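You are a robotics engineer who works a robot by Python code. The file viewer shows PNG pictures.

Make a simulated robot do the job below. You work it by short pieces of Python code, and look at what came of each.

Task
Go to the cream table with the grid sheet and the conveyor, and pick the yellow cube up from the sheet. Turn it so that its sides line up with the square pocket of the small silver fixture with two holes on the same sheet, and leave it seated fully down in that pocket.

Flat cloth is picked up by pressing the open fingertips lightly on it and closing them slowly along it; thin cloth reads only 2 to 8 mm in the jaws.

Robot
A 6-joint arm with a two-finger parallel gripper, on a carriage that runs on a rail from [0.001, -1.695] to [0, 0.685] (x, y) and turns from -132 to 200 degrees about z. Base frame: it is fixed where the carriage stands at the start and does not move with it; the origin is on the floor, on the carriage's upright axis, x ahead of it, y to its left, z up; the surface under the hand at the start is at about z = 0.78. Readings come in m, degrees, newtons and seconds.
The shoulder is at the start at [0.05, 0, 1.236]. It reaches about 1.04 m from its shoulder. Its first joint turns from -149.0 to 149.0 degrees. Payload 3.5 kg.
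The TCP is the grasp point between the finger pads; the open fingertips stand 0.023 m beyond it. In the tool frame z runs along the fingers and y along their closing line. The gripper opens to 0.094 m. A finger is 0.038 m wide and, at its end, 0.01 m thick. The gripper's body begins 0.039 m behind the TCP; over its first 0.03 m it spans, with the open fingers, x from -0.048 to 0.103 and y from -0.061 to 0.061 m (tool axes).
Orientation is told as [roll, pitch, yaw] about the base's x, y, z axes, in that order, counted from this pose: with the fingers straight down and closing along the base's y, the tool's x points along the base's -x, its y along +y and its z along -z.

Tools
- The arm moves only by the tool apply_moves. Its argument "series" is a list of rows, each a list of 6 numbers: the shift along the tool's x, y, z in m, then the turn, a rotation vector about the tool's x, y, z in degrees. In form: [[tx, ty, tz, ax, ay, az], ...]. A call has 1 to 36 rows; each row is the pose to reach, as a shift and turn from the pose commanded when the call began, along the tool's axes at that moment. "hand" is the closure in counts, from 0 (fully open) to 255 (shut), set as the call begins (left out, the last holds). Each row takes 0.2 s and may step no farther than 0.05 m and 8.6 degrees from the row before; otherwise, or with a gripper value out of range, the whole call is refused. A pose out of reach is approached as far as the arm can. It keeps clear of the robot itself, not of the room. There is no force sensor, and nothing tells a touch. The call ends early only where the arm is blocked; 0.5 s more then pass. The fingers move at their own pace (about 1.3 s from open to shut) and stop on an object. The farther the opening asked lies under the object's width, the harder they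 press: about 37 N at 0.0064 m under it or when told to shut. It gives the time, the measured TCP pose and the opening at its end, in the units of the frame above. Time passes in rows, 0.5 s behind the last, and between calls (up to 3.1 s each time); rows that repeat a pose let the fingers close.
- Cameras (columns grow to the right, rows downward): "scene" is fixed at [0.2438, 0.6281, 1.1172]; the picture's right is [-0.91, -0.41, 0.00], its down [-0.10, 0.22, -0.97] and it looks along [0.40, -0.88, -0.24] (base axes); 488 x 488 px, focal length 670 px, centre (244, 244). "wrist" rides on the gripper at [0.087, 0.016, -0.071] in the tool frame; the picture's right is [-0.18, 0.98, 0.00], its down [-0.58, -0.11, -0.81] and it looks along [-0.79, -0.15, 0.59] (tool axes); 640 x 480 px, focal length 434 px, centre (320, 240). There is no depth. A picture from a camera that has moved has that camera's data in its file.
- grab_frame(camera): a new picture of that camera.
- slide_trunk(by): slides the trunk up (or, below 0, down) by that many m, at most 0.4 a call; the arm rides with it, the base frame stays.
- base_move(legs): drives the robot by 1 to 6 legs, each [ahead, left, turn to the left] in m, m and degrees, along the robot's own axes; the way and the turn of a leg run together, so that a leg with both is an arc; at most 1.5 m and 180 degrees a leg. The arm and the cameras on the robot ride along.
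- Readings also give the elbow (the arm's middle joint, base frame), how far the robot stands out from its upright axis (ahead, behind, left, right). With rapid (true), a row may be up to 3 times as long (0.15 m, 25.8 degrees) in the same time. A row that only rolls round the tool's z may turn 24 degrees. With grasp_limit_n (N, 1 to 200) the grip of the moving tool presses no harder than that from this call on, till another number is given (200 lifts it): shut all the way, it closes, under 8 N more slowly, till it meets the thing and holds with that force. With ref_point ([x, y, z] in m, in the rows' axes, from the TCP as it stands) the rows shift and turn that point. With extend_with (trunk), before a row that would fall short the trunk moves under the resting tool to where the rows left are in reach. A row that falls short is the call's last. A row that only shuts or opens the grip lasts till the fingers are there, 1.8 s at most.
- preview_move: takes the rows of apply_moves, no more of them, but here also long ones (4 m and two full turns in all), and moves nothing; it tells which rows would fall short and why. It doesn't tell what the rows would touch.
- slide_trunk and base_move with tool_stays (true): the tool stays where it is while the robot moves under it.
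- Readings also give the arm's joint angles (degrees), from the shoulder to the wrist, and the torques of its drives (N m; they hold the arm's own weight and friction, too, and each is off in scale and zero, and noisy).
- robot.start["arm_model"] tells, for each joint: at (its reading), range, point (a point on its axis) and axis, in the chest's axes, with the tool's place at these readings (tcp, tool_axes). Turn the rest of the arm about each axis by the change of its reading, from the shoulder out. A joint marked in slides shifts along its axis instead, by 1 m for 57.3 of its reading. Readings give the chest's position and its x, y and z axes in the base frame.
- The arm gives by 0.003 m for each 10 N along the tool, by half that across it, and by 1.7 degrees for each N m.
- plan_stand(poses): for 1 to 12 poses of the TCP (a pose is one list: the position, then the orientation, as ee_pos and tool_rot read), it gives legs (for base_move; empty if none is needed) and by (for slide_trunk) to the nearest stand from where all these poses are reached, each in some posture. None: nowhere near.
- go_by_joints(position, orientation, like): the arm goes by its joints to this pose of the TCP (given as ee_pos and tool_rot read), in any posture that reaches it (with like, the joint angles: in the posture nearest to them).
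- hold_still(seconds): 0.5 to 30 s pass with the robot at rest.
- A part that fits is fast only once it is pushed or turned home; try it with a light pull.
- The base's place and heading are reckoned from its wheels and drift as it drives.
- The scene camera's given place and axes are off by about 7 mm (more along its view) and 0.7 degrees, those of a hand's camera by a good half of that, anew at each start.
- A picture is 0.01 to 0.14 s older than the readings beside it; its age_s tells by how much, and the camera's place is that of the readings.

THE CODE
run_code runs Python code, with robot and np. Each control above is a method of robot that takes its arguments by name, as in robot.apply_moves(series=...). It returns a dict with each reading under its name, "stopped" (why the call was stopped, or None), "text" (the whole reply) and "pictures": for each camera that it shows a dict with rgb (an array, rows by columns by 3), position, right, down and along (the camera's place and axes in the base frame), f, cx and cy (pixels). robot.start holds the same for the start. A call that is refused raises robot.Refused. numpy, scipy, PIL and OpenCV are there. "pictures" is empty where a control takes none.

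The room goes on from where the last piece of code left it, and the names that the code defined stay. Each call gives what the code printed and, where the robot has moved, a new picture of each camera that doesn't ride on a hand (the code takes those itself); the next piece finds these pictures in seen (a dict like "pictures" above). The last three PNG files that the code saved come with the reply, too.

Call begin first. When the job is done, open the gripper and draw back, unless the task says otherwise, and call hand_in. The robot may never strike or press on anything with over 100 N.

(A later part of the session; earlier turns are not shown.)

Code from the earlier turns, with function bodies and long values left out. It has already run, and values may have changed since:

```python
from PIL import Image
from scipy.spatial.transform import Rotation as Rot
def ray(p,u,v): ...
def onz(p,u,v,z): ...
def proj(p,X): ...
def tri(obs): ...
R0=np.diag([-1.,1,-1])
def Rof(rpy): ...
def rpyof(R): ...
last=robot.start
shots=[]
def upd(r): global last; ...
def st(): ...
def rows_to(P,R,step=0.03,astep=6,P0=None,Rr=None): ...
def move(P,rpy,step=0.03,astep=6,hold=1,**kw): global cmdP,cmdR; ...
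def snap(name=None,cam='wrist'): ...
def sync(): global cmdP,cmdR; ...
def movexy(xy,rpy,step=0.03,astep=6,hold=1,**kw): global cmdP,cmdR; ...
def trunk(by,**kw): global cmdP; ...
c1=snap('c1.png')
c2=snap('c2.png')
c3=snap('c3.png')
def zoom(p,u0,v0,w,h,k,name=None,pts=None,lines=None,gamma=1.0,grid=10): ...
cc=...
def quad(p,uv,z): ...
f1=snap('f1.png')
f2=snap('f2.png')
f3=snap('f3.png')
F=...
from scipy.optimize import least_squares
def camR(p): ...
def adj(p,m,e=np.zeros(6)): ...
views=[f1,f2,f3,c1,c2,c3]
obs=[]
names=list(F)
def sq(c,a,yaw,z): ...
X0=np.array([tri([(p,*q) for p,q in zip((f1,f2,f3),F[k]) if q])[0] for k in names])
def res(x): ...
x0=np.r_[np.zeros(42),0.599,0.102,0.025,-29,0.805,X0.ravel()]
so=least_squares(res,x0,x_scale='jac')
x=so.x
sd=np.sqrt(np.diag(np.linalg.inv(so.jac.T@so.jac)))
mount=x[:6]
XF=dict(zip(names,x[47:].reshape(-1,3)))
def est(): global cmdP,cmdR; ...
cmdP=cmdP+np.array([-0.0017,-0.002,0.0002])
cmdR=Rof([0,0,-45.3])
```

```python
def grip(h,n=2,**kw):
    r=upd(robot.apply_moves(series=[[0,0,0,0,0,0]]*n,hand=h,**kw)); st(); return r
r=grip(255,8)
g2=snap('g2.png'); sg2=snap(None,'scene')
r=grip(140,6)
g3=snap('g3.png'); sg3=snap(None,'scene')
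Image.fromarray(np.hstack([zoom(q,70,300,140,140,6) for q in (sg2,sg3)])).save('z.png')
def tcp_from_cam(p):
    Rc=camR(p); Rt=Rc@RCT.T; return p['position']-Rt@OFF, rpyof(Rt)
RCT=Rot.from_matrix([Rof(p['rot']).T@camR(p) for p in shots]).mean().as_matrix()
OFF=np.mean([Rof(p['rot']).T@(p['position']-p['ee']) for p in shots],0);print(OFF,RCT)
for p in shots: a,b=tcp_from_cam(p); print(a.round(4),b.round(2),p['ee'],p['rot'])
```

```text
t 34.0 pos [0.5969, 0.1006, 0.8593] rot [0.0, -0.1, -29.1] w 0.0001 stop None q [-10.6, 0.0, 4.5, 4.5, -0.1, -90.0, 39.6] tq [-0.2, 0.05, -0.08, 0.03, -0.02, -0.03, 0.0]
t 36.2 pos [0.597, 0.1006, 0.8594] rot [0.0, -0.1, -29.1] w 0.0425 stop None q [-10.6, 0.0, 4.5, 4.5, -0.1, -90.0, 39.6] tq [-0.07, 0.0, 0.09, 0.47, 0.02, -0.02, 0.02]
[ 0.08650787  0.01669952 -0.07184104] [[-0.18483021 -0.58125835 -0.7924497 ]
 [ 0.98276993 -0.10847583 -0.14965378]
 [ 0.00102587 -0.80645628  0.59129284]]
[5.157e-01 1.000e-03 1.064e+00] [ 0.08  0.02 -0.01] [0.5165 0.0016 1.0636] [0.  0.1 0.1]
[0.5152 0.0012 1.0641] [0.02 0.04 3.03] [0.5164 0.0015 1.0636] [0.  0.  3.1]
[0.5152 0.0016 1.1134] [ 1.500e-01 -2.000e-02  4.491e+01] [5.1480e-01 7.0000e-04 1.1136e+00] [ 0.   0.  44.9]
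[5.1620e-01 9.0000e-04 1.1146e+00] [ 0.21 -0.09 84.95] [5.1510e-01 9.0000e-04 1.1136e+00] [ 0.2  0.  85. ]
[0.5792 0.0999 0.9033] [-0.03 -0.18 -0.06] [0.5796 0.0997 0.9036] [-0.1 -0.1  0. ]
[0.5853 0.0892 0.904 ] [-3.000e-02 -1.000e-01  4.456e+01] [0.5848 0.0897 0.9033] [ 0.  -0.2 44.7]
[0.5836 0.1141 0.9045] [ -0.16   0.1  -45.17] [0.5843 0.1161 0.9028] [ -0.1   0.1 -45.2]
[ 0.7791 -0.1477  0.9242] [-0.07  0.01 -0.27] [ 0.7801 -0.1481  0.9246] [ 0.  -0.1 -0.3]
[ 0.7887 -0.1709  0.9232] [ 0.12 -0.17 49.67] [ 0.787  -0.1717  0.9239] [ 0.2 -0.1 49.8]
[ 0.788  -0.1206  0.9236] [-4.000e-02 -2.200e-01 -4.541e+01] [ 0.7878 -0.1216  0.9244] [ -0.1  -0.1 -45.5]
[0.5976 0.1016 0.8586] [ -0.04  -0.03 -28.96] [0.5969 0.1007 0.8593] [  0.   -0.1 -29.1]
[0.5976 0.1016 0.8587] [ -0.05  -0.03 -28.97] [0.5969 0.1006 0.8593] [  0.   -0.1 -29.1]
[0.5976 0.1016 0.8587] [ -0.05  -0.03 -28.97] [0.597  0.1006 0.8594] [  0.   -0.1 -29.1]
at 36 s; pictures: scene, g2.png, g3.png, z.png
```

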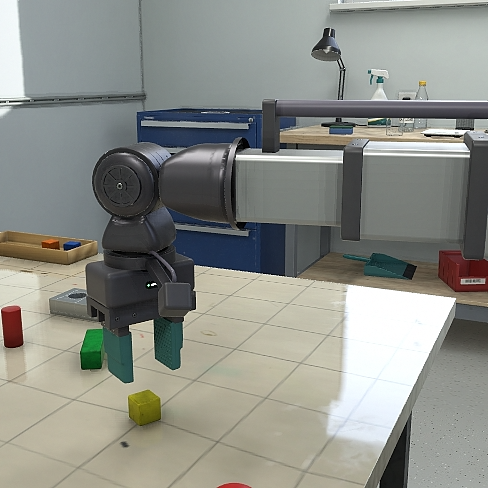

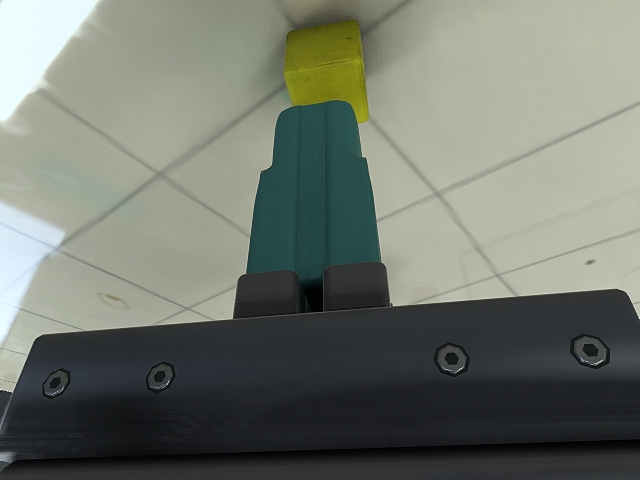

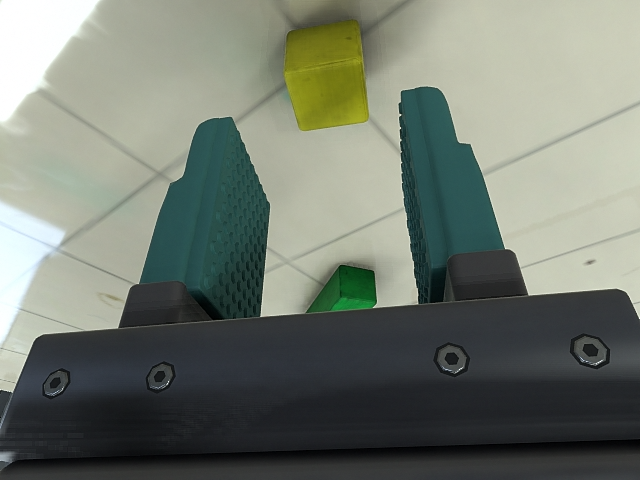

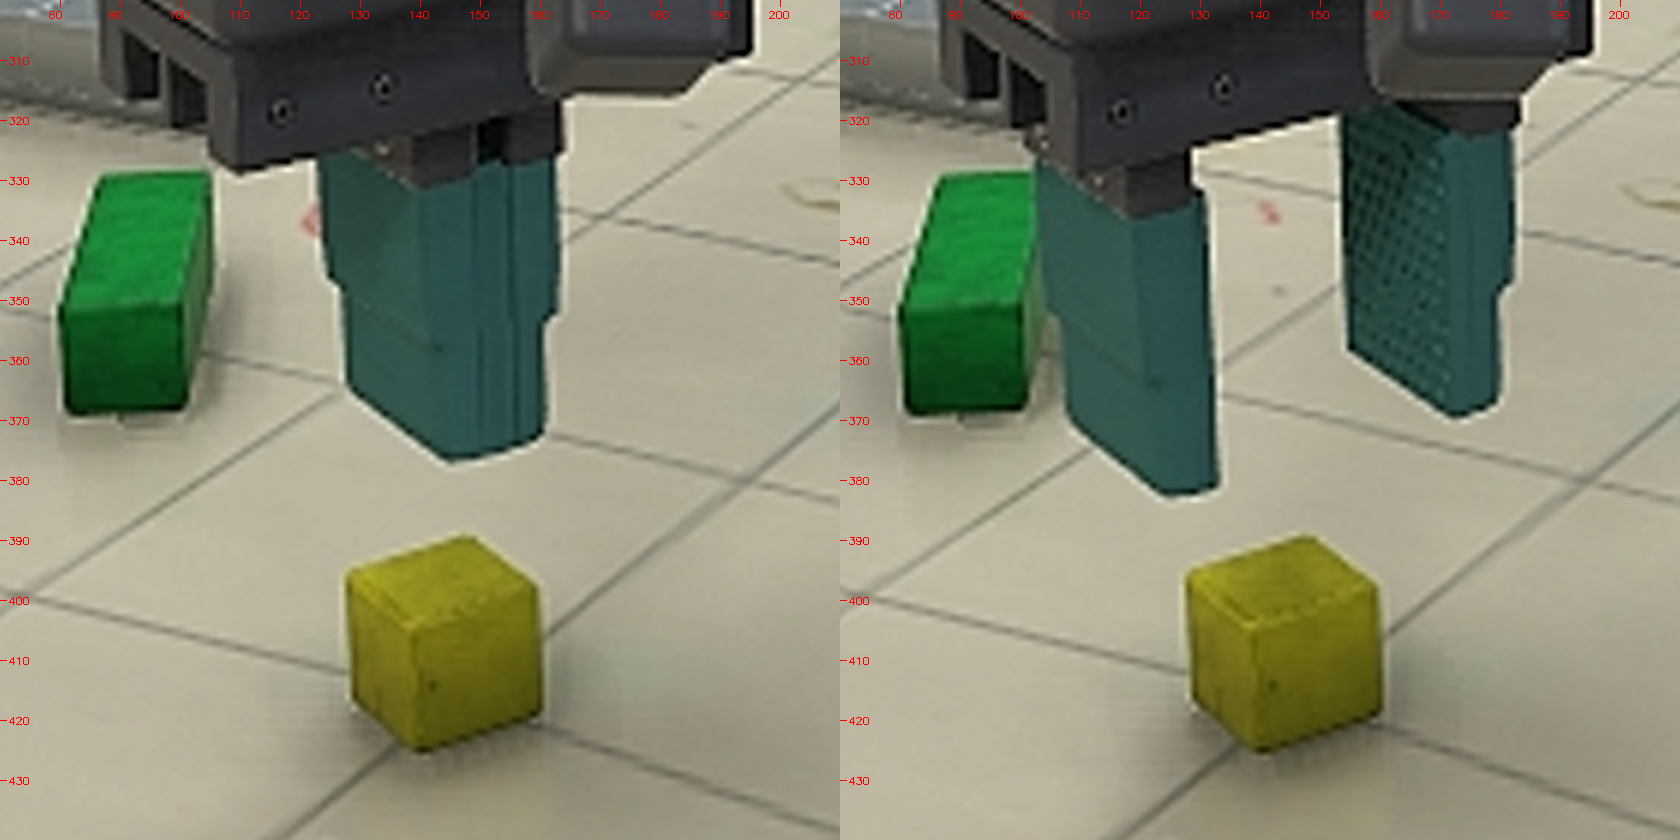

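```python
np.set_printoptions(suppress=True)
def toolcam(m=None):
    p=dict(position=OFF.copy(),right=RCT[:,0],down=RCT[:,1],along=RCT[:,2],f=434.2,cx=320.,cy=240.)
    return adj(p,m) if m is not None else p
def box_lines(p,top,h):
    bot=top+h; L=[]
    for i in range(4):
        L+=[(proj(p,top[i]),proj(p,top[(i+1)%4])),(proj(p,bot[i]),proj(p,bot[(i+1)%4])),(proj(p,top[i]),proj(p,bot[i]))]
    return L
def finger_lines(p,w,T=lambda X:X):
    L=[]
    for sg in(-1,1):
        tip=np.array([[0.019,sg*w/2,0.023],[-0.019,sg*w/2,0.023],[-0.019,sg*(w/2+0.01),0.023],[0.019,sg*(w/2+0.01),0.023]])
        up=tip+[0,0,-0.02]
        for i in range(4): L+=[(proj(p,T(tip[i])),proj(p,T(tip[(i+1)%4]))),(proj(p,T(tip[i])),proj(p,T(up[i])))]
    return L
S=sq([0.5995,0.101],0.0246,-29,0.8069)
zoom(g3,170,0,320,240,4,'z1.png',lines=finger_lines(toolcam(mount),0.0425)+box_lines(adj(g3,mount),S,np.array([0,0,-0.0246])))
Pe=(g3['ee']+tcp_from_cam(g3)[0])/2;Re=Rof([0,-0.05,-29.03])
zoom(sg3,80,320,120,120,8,'z2.png',lines=finger_lines(sg3,0.0425,lambda X:Pe+Re@X)+box_lines(sg3,S,np.array([0,0,-0.0246])));
```

```text
at 36 s; pictures: z1.png, z2.png
```

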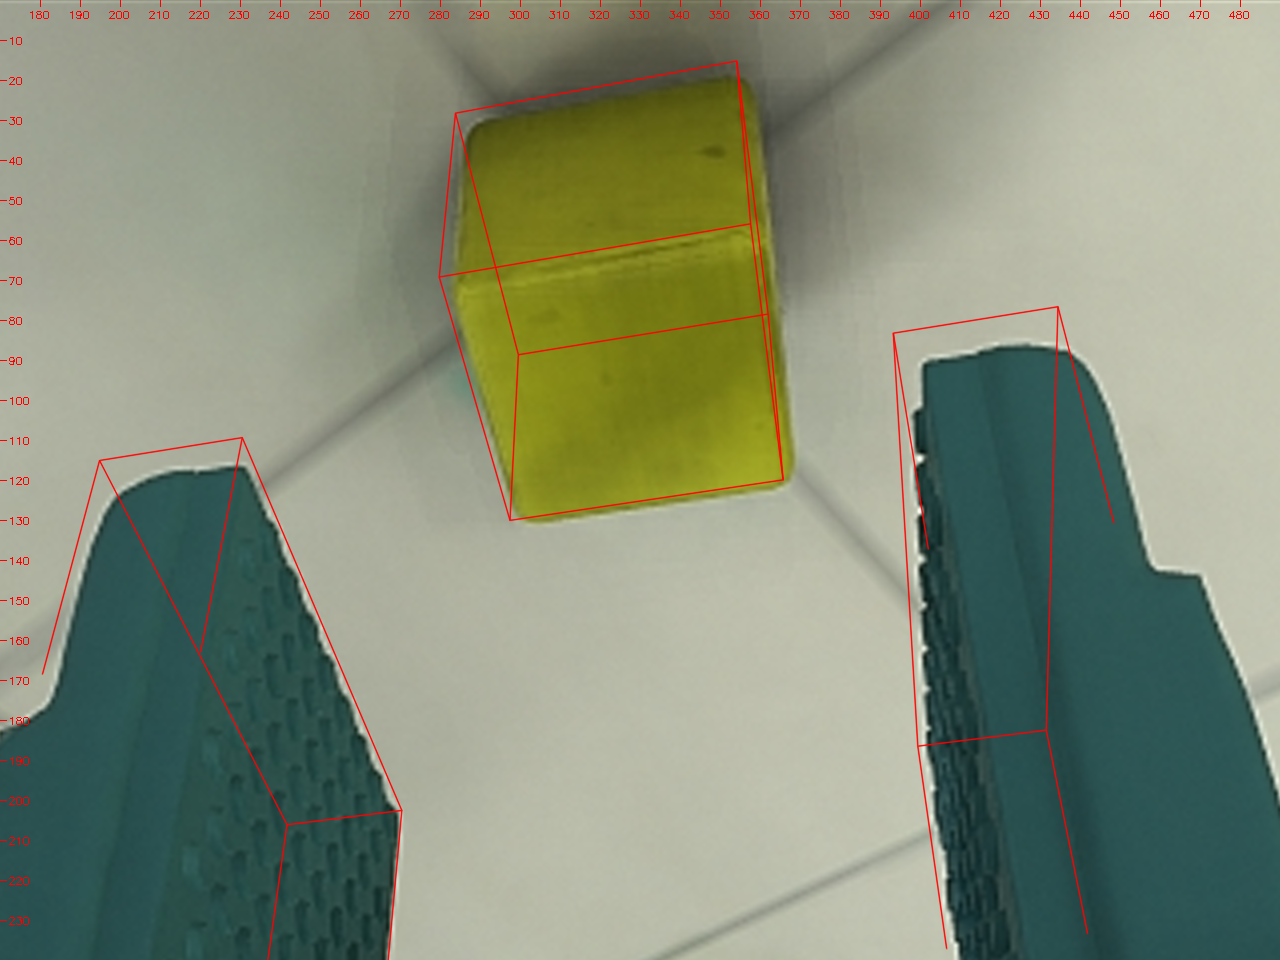

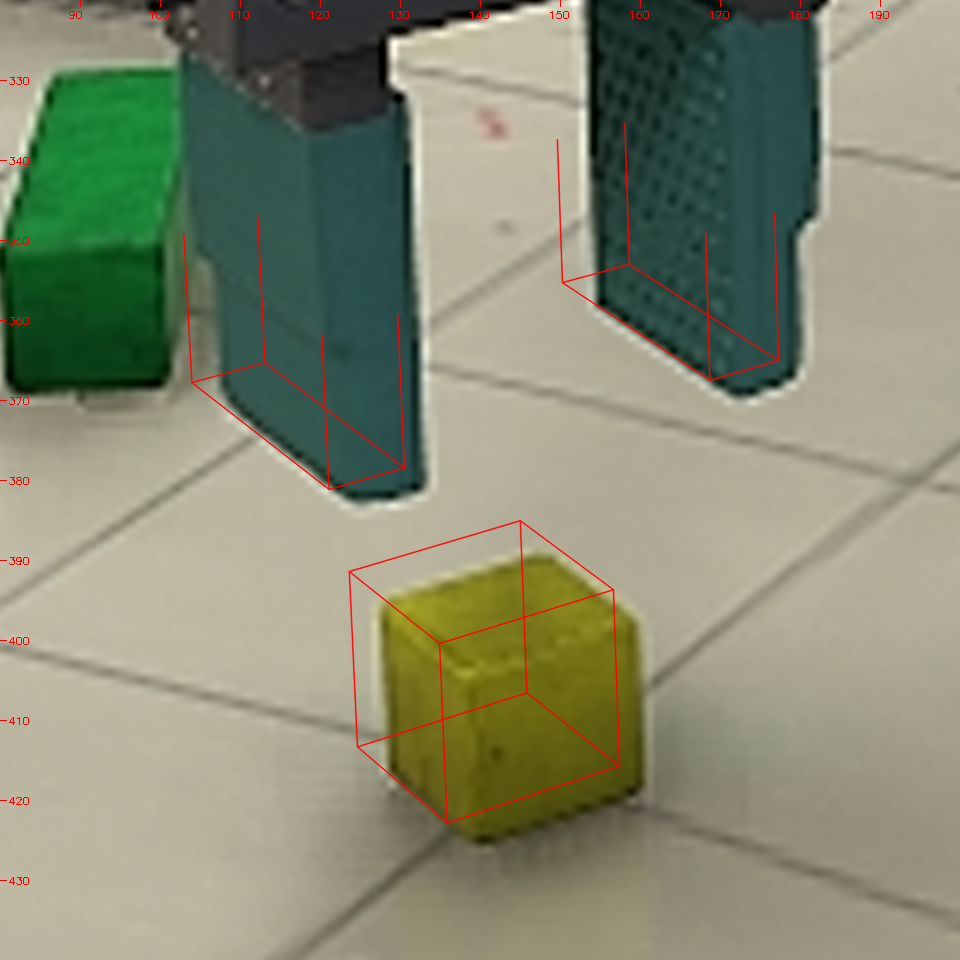

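```python
def best(p):
    a,b=tcp_from_cam(p); P=(a+p['ee'])/2; r_=(b+p['rot'])/2; print('best',P.round(4),r_.round(2)); return P,r_
cmdP=np.array([0.5973,0.1011,0.8590]);cmdR=Rof([0,0,-29.03])
r=movexy([0.5995,0.1012],[0,0,-29.03],hold=2)
r=trunk(-0.025)
g4=snap('g4.png');best(g4)
r=trunk(-0.014)
g5=snap('g5.png');best(g5); sg5=snap(None,'scene')
zoom(sg5,80,330,120,120,8,'z2.png');
```

```text
t 36.9 pos [0.5984, 0.1035, 0.8596] rot [0.0, -0.1, -29.1] w 0.0425 stop None q [-10.6, 0.0, 4.5, 4.5, -0.1, -90.0, 39.6] tq [-0.26, 0.04, 0.03, 0.06, 0.0, -0.01, 0.01]
t 37.9 pos [0.5977, 0.1026, 0.8335] rot [0.0, -0.1, -29.1] w 0.0425 stop None q [-10.6, 0.0, 4.5, 4.5, -0.1, -90.0, 39.6] tq [-0.4, 0.0, 0.16, 0.19, 0.0, -0.03, 0.0]
best [0.5984 0.1024 0.8335] [ -0.01  -0.06 -29.04]
t 38.6 pos [0.5992, 0.103, 0.8193] rot [0.0, -0.1, -29.1] w 0.0425 stop None q [-10.6, 0.0, 4.5, 4.5, -0.1, -90.0, 39.6] tq [-0.51, 0.0, 0.4, 0.4, -0.03, -0.02, 0.02]
best [0.5995 0.1023 0.8198] [ -0.01  -0.07 -29.04]
at 39 s; pictures: scene, g4.png, g5.png, z2.png
```

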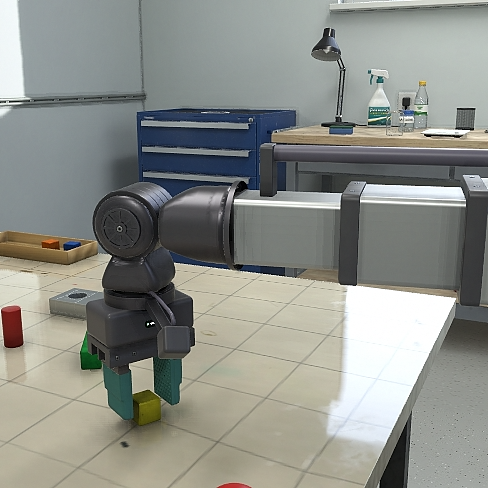

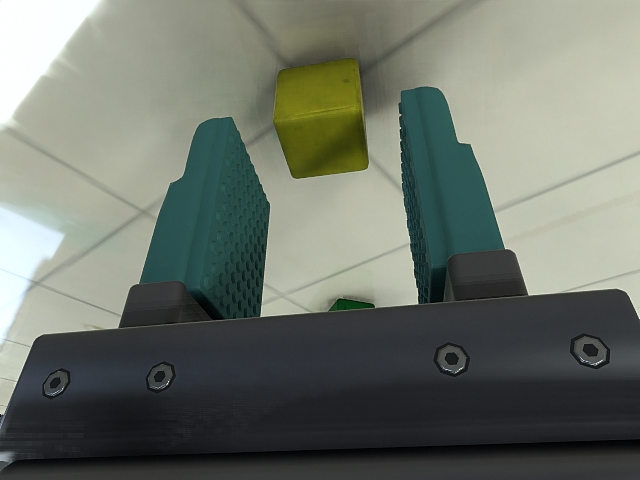

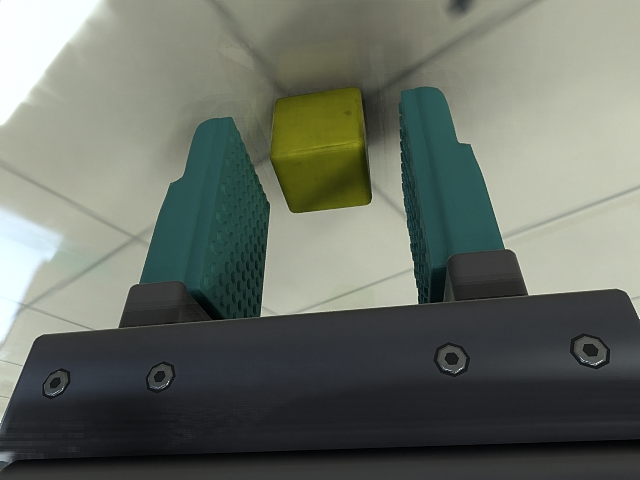

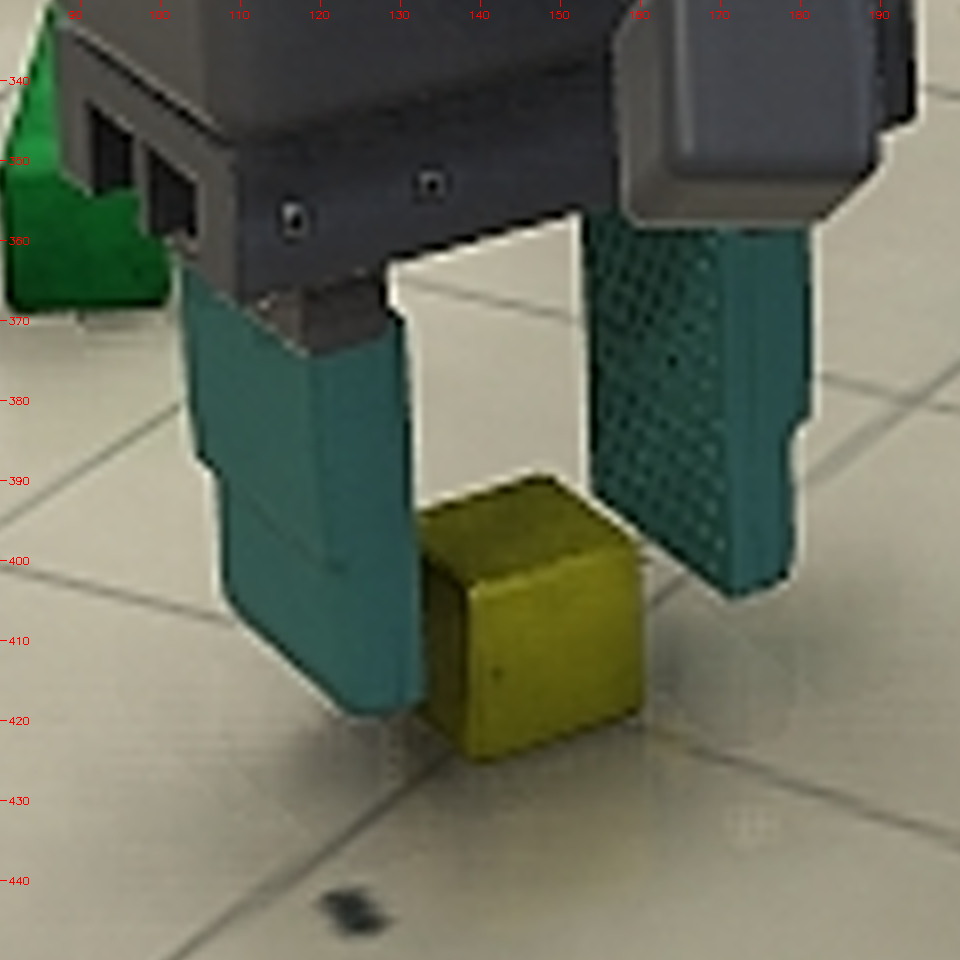

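```python
r=grip(255,8,grasp_limit_n=20)
g6=snap('g6.png');best(g6)
r=trunk(0.06)
g7=snap('g7.png');best(g7); sg7=snap(None,'scene')
zoom(sg7,80,280,120,120,8,'z2.png');
```

```text
t 41.3 pos [0.5992, 0.103, 0.8197] rot [0.0, -0.1, -29.1] w 0.025 stop None q [-10.6, 0.0, 4.5, 4.5, -0.1, -90.0, 39.6] tq [-0.16, 0.01, 0.52, 0.51, 0.03, -0.05, 0.01]
best [0.5994 0.1023 0.8202] [ -0.01  -0.07 -29.04]
t 42.6 pos [0.599, 0.1031, 0.8788] rot [0.0, -0.1, -29.1] w 0.025 stop None q [-10.6, 0.0, 4.5, 4.5, -0.1, -90.0, 39.6] tq [-0.27, 0.0, 0.19, 0.18, -0.02, -0.06, 0.01]
best [0.5992 0.1031 0.8794] [  0.    -0.08 -29.05]
at 43 s; pictures: scene, g6.png, g7.png, z2.png
```

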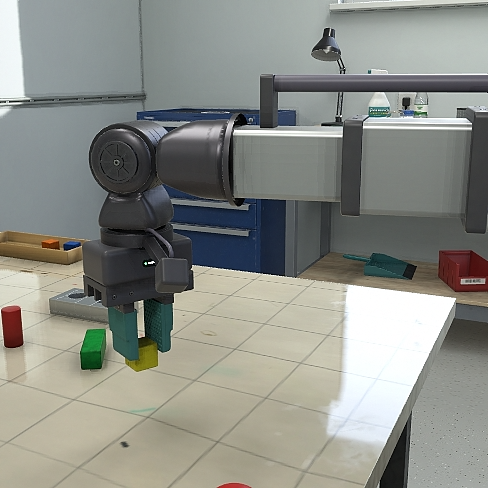

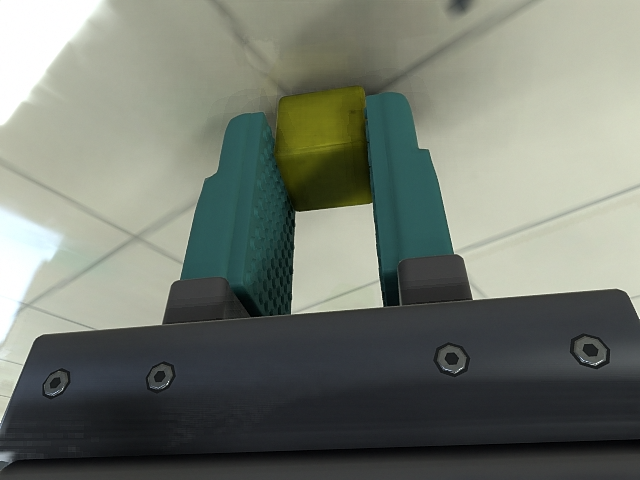

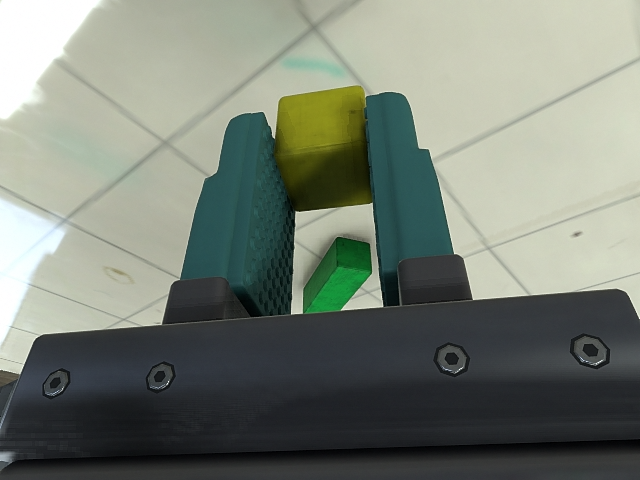

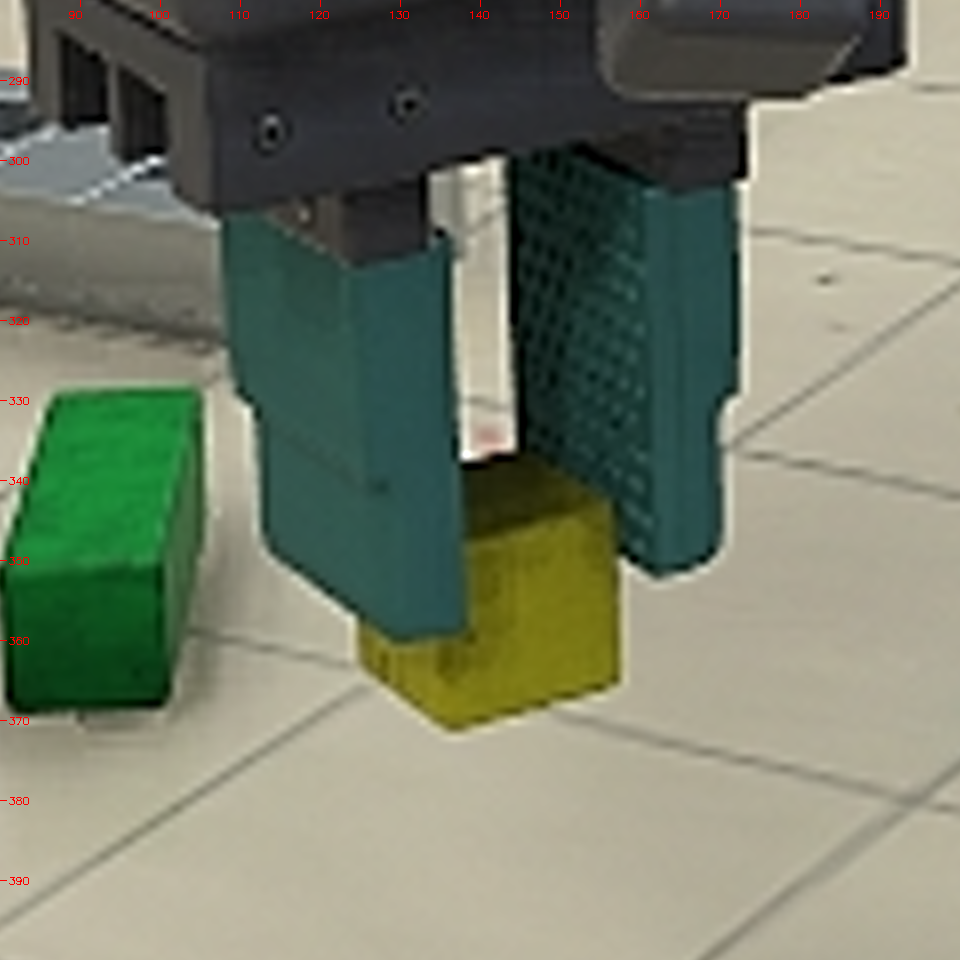

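```python
cmdP=np.array([0.5991,0.1027,0.8796]);cmdR=Rof([0,0,-29.04])
r=movexy([0.8195,-0.1437],[0,0,-0.3],step=0.02,hold=3)
h1=snap('h1.png');best(h1)
r=trunk(-0.025)
h2=snap('h2.png');best(h2); sh2=snap(None,'scene')
zoom(sh2,40,230,120,110,8,'z2.png');
```

```text
t 46.6 pos [0.8201, -0.144, 0.8801] rot [-0.1, 0.1, -0.3] w 0.025 stop None q [10.6, 0.0, 11.0, 11.0, 0.0, -90.1, -10.3] tq [-0.41, 0.01, 0.05, 0.06, -0.01, -0.07, 0.02]
best [ 0.8208 -0.144   0.88  ] [ 0.03  0.08 -0.24]
t 47.4 pos [0.8211, -0.1444, 0.8533] rot [-0.1, 0.1, -0.3] w 0.025 stop None q [10.6, 0.0, 11.0, 11.0, 0.0, -90.1, -10.3] tq [-0.16, 0.04, 0.06, 0.1, -0.02, -0.05, 0.01]
best [ 0.8211 -0.1449  0.854 ] [-0.06  0.07 -0.25]
at 47 s; pictures: scene, h1.png, h2.png, z2.png
```

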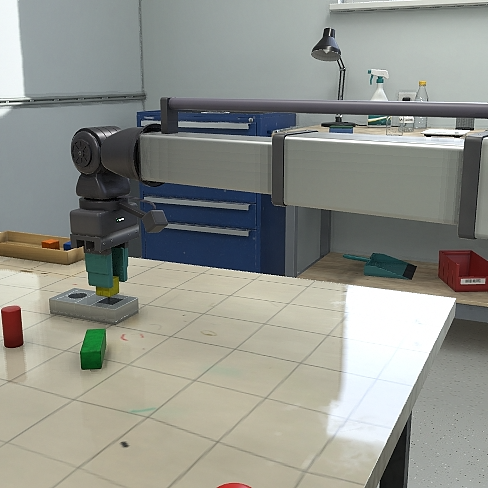

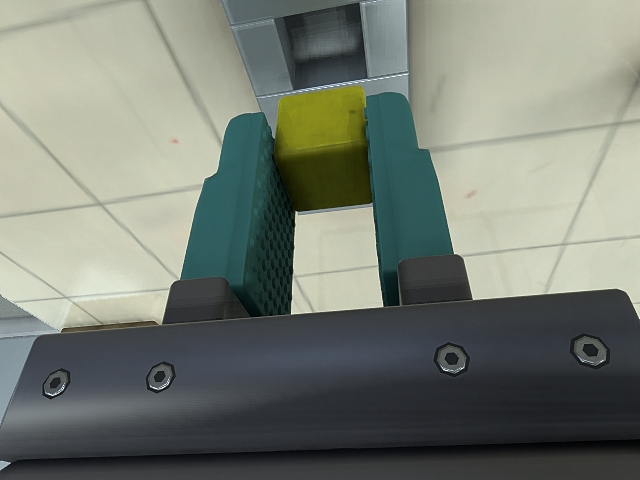

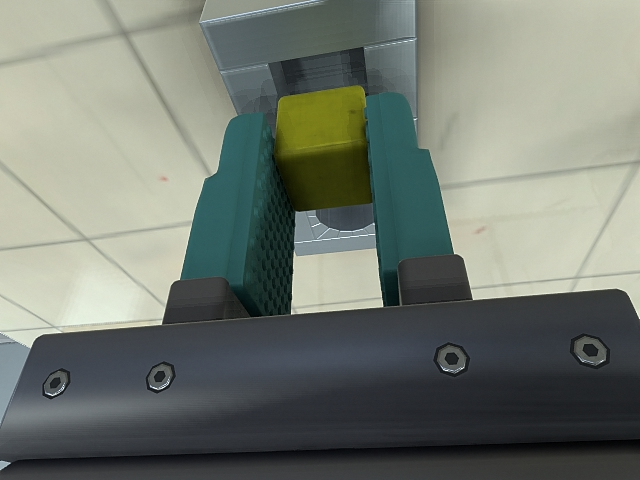

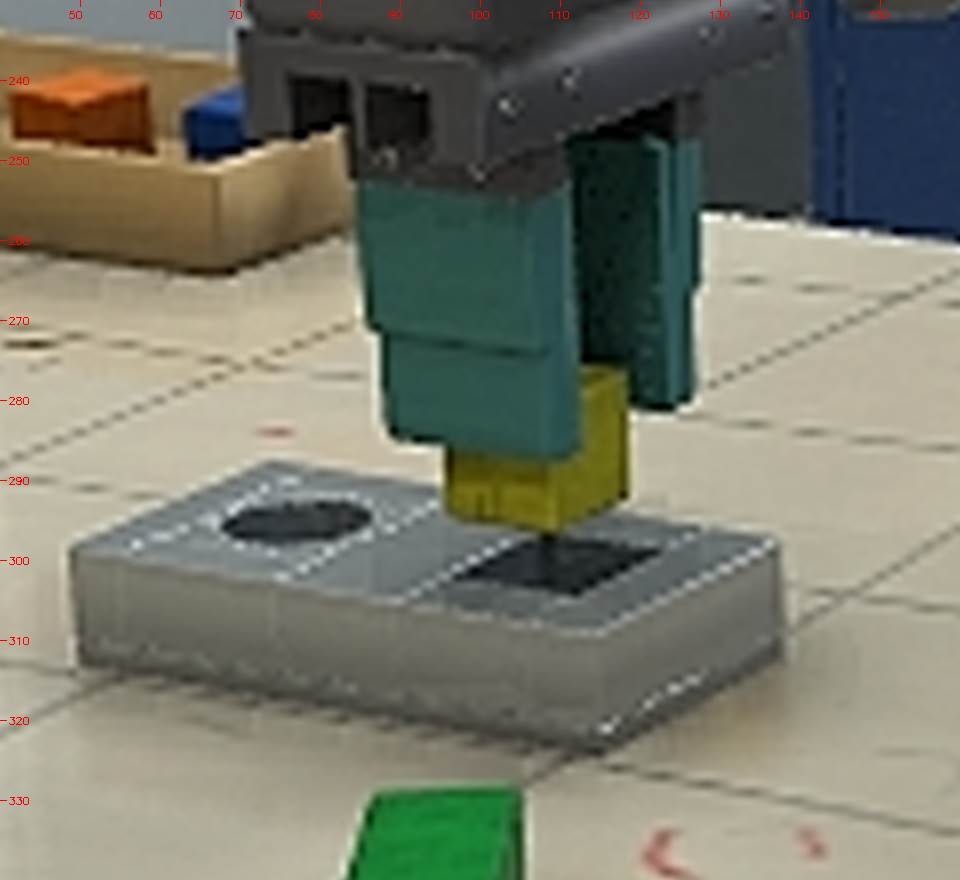

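```python
zoom(h1,210,0,220,220,5,'z1.png',gamma=0.8);zoom(h2,190,0,240,220,5,'z2.png',gamma=0.8);
```

```text
at 47 s; pictures: z1.png, z2.png
```

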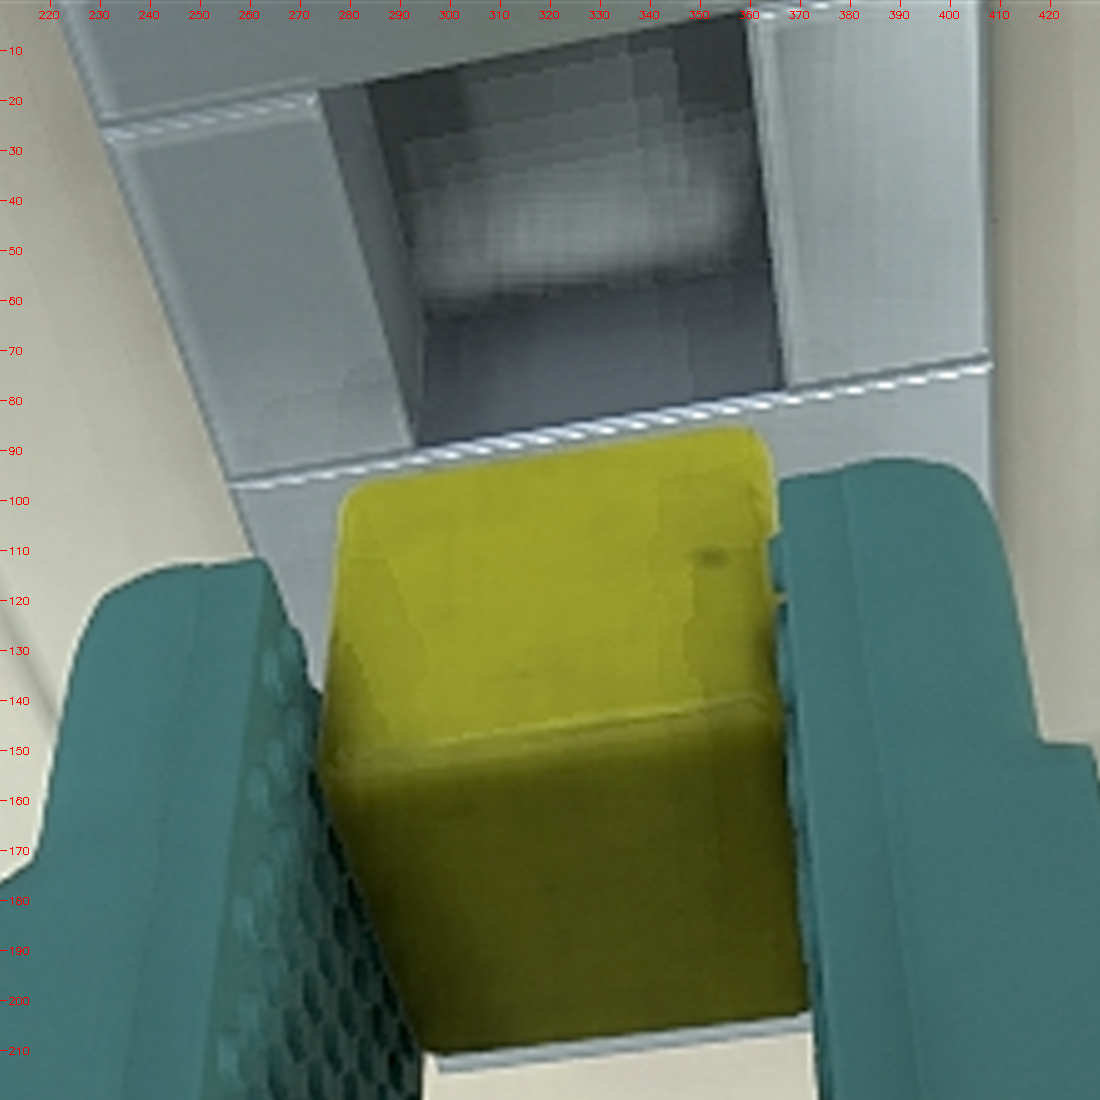

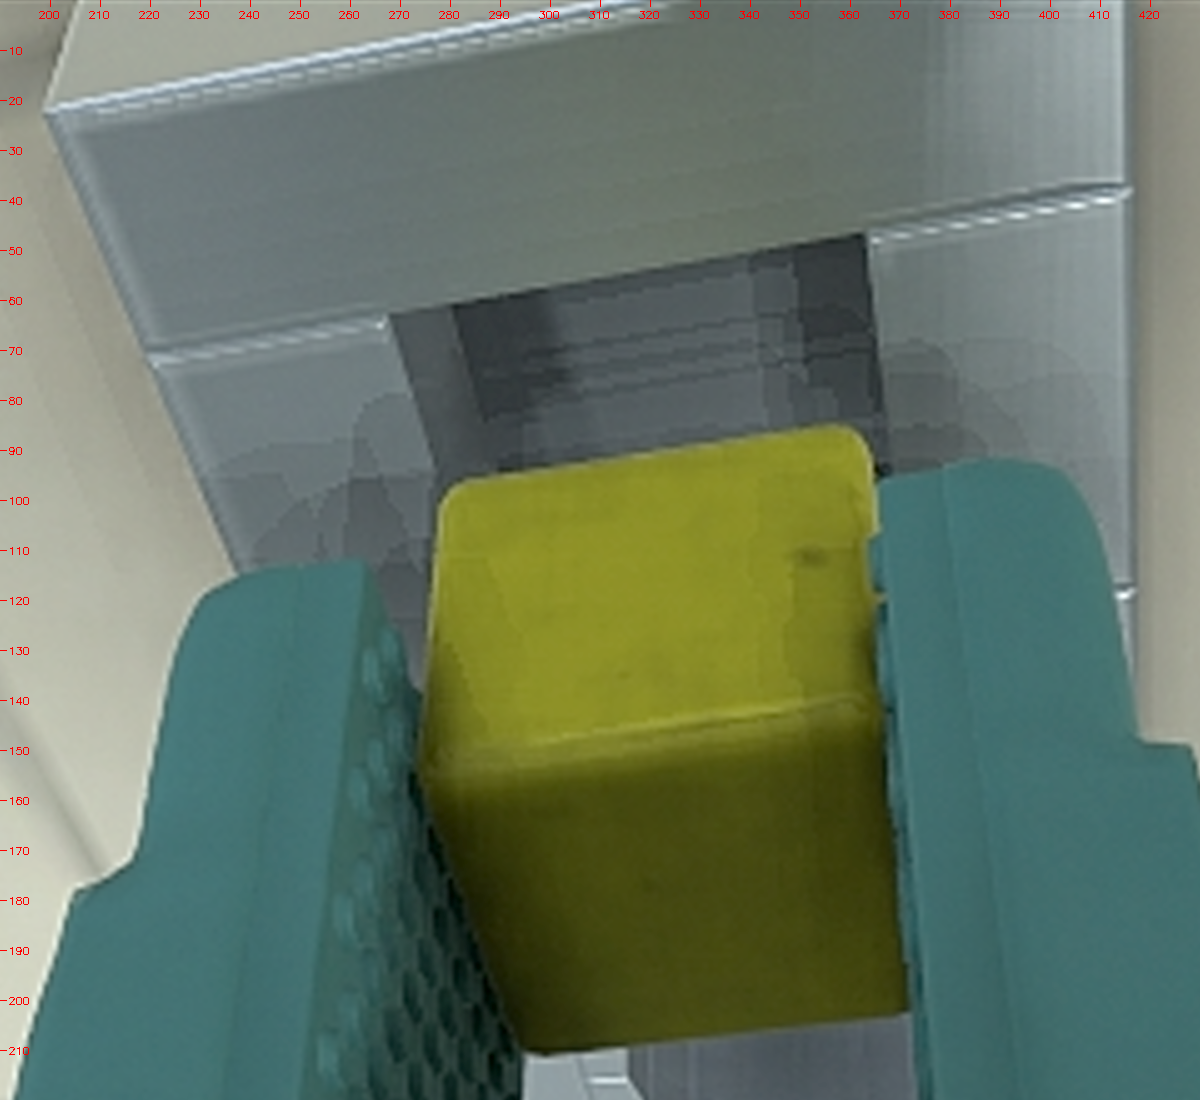

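```python
tc=toolcam(mount)
Pc=np.mean([XF[k] for k in('Pnm','Pnp','Pfp','Pfm')],0)
Rz=lambda a:Rot.from_euler('z',a,degrees=True).as_matrix()
FM={k:Rz(0.3)@(v-Pc) for k,v in XF.items()}
# frame L: TCP origin, axes like base for yaw 0  (X_tool = R0 @ X_L)
def fitfix(sets):
    def f(x):
        r=[]
        for ob,dz in sets:
            for k,q in ob.items():
                X=Rz(x[3])@FM[k]*x[4]+x[:3]+[0,0,dz]; r.append(proj(tc,R0@X)-q)
        r.append([(x[4]-1.006)/0.008*0.5])
        return np.concatenate(r)
    s_=least_squares(f,[0,0,-0.05,0,1]); print('fix',s_.x.round(4),'rms',np.sqrt(np.mean(s_.fun**2)).round(2)); return s_.x
o2=dict(Onm=(198.5,21.5),S1m=(219.5,71),Pnm=(267.5,63),Pnp=(363.5,46.3),S1p=(416.3,36.5),S2p=(417.5,117.5))
o1=dict(S1m=(230,25.5),Pnm=(273.8,18),Pnp=(359.7,2),S2m=(255.8,96.3),Pfm=(293.3,89.7),Pfp=(366.8,78),S2p=(408.3,71.5))
fitfix([(o2,0)]);fitfix([(o1,-0.025)]);xf=fitfix([(o2,0),(o1,-0.025)])
cu_obs=[((-1,-1,-1),(278.3,96.5)),((-1,1,-1),(363,83)),((-1,-1,1),(273.5,154)),((-1,1,1),(367.5,140)),((1,-1,1),(295.5,212.5)),((1,1,1),(373,203))]
for a in (0.025,0.0244):
    s_=least_squares(lambda x:np.concatenate([proj(tc,R0@(Rz(x[3])@np.array(c)*a/2+x[:3]))-q for c,q in cu_obs]),[0,0,-0.028,0]);print('cube',a,s_.x.round(4),s_.fun.round(1))
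```

```text
fix [-0.0005  0.0004 -0.0489  0.2577  1.006 ] rms 0.31
fix [-0.0001  0.0003 -0.0513 -0.1123  1.006 ] rms 0.33
fix [-0.0043  0.001  -0.0438  0.1127  0.96  ] rms 0.79
cube 0.025 [ 0.0036  0.0007 -0.0274 -0.4052] [ 0.7 -0.5 -1.2  0.1  0.1 -0.5 -0.4  0.8 -0.8 -0.2  1.6  0.1]
cube 0.0244 [ 0.0015  0.001  -0.0251 -0.4052] [ 0.7 -0.5 -1.2  0.1  0.1 -0.5 -0.4  0.8 -0.8 -0.2  1.6  0.1]
at 47 s; pictures: none, as the robot has not moved
```

```python
r=movexy(cmdP[:2]+[-0.003,-0.0003],[0,0,-0.1],hold=3)
r=trunk(-0.007)
h3=snap(None);best(h3); sh3=snap(None,'scene')
zoom(h3,180,0,250,220,5,'z1.png',gamma=0.8);zoom(sh3,80,270,64,50,16,'z2.png',grid=5);
```

```text
t 48.3 pos [0.8176, -0.1446, 0.8541] rot [-0.1, 0.1, -0.3] w 0.025 stop None q [10.7, 0.0, 10.9, 10.9, 0.0, -90.1, -10.3] tq [-0.24, 0.0, 0.2, 0.25, -0.02, -0.03, 0.0]
t 48.9 pos [0.8177, -0.1452, 0.8475] rot [-0.1, 0.1, -0.3] w 0.025 stop None q [10.7, 0.0, 10.9, 10.9, 0.0, -90.1, -10.3] tq [-0.13, 0.02, 0.12, 0.15, -0.02, -0.04, 0.01]
best [ 0.8172 -0.1448  0.8471] [-0.01  0.11 -0.31]
at 49 s; pictures: scene, z1.png, z2.png
```

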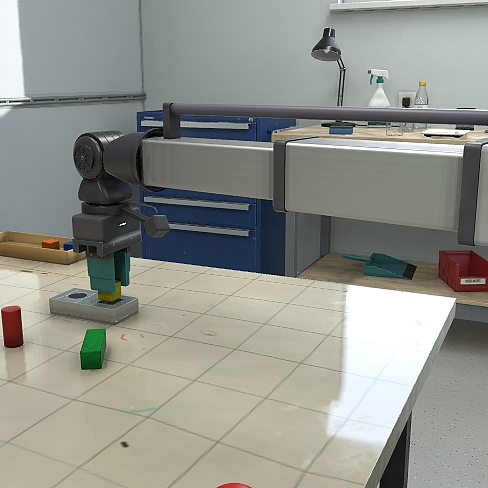

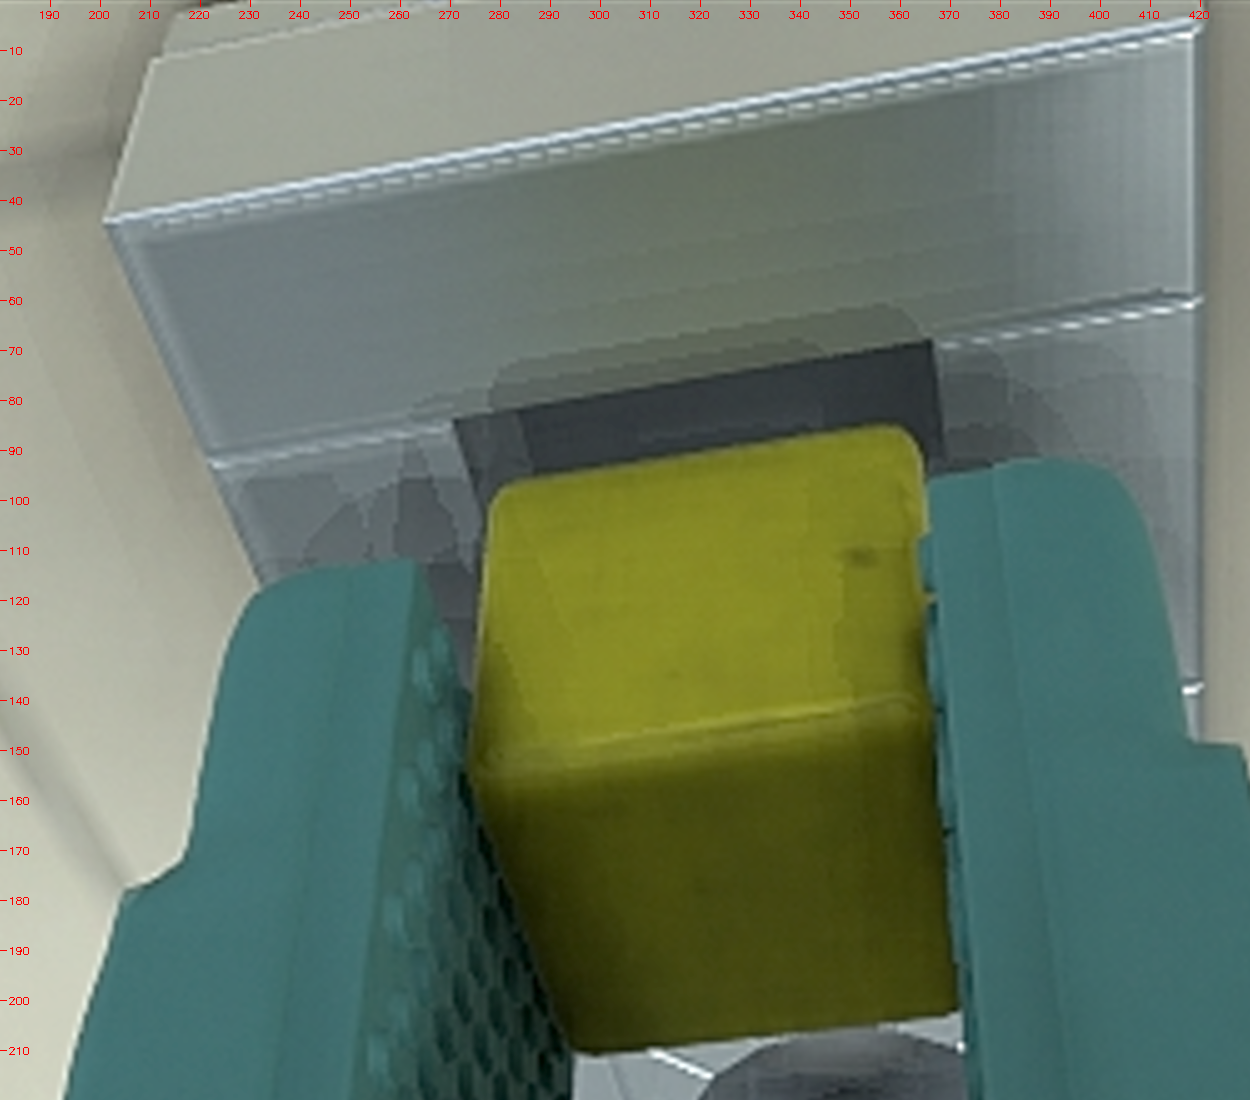

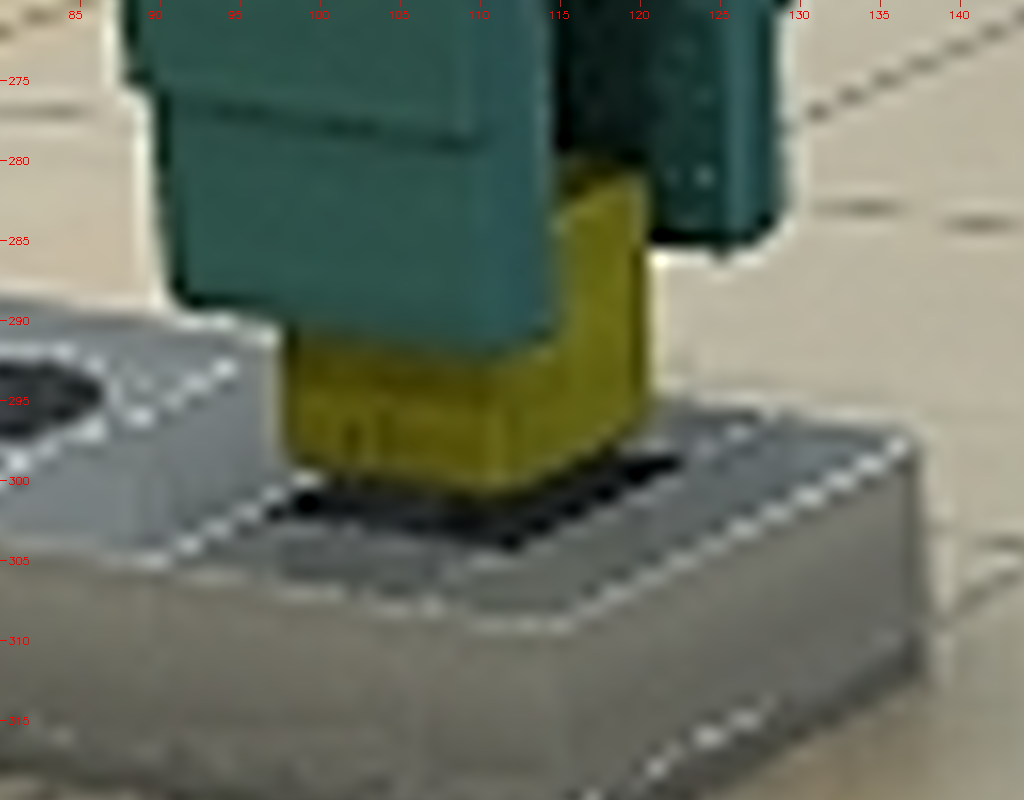

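```python
o3=dict(Onm=(200.3,44),Onp=(421,3.5),S1m=(221.5,92),Pnm=(270.5,84),Pnp=(366.5,67.7),S1p=(420.8,58.5),S2p=(420.8,136.5))
fitfix([(o3,0)])
r=trunk(-0.008)
h4=snap(None);best(h4); sh4=snap(None,'scene')
zoom(h4,180,0,250,220,5,'z1.png',gamma=0.8);zoom(sh4,80,270,64,50,16,'z2.png',grid=5);
```

```text
fix [ 0.0026  0.0007 -0.0426  0.3178  1.006 ] rms 0.46
t 49.6 pos [0.8165, -0.146, 0.8384] rot [-0.1, 0.1, -0.3] w 0.025 stop None q [10.7, 0.0, 10.9, 10.9, 0.0, -90.1, -10.3] tq [-0.33, 0.01, -0.04, 0.0, -0.06, -0.07, 0.02]
best [ 0.8167 -0.1455  0.8394] [-0.01  0.08 -0.32]
at 50 s; pictures: scene, z1.png, z2.png
```

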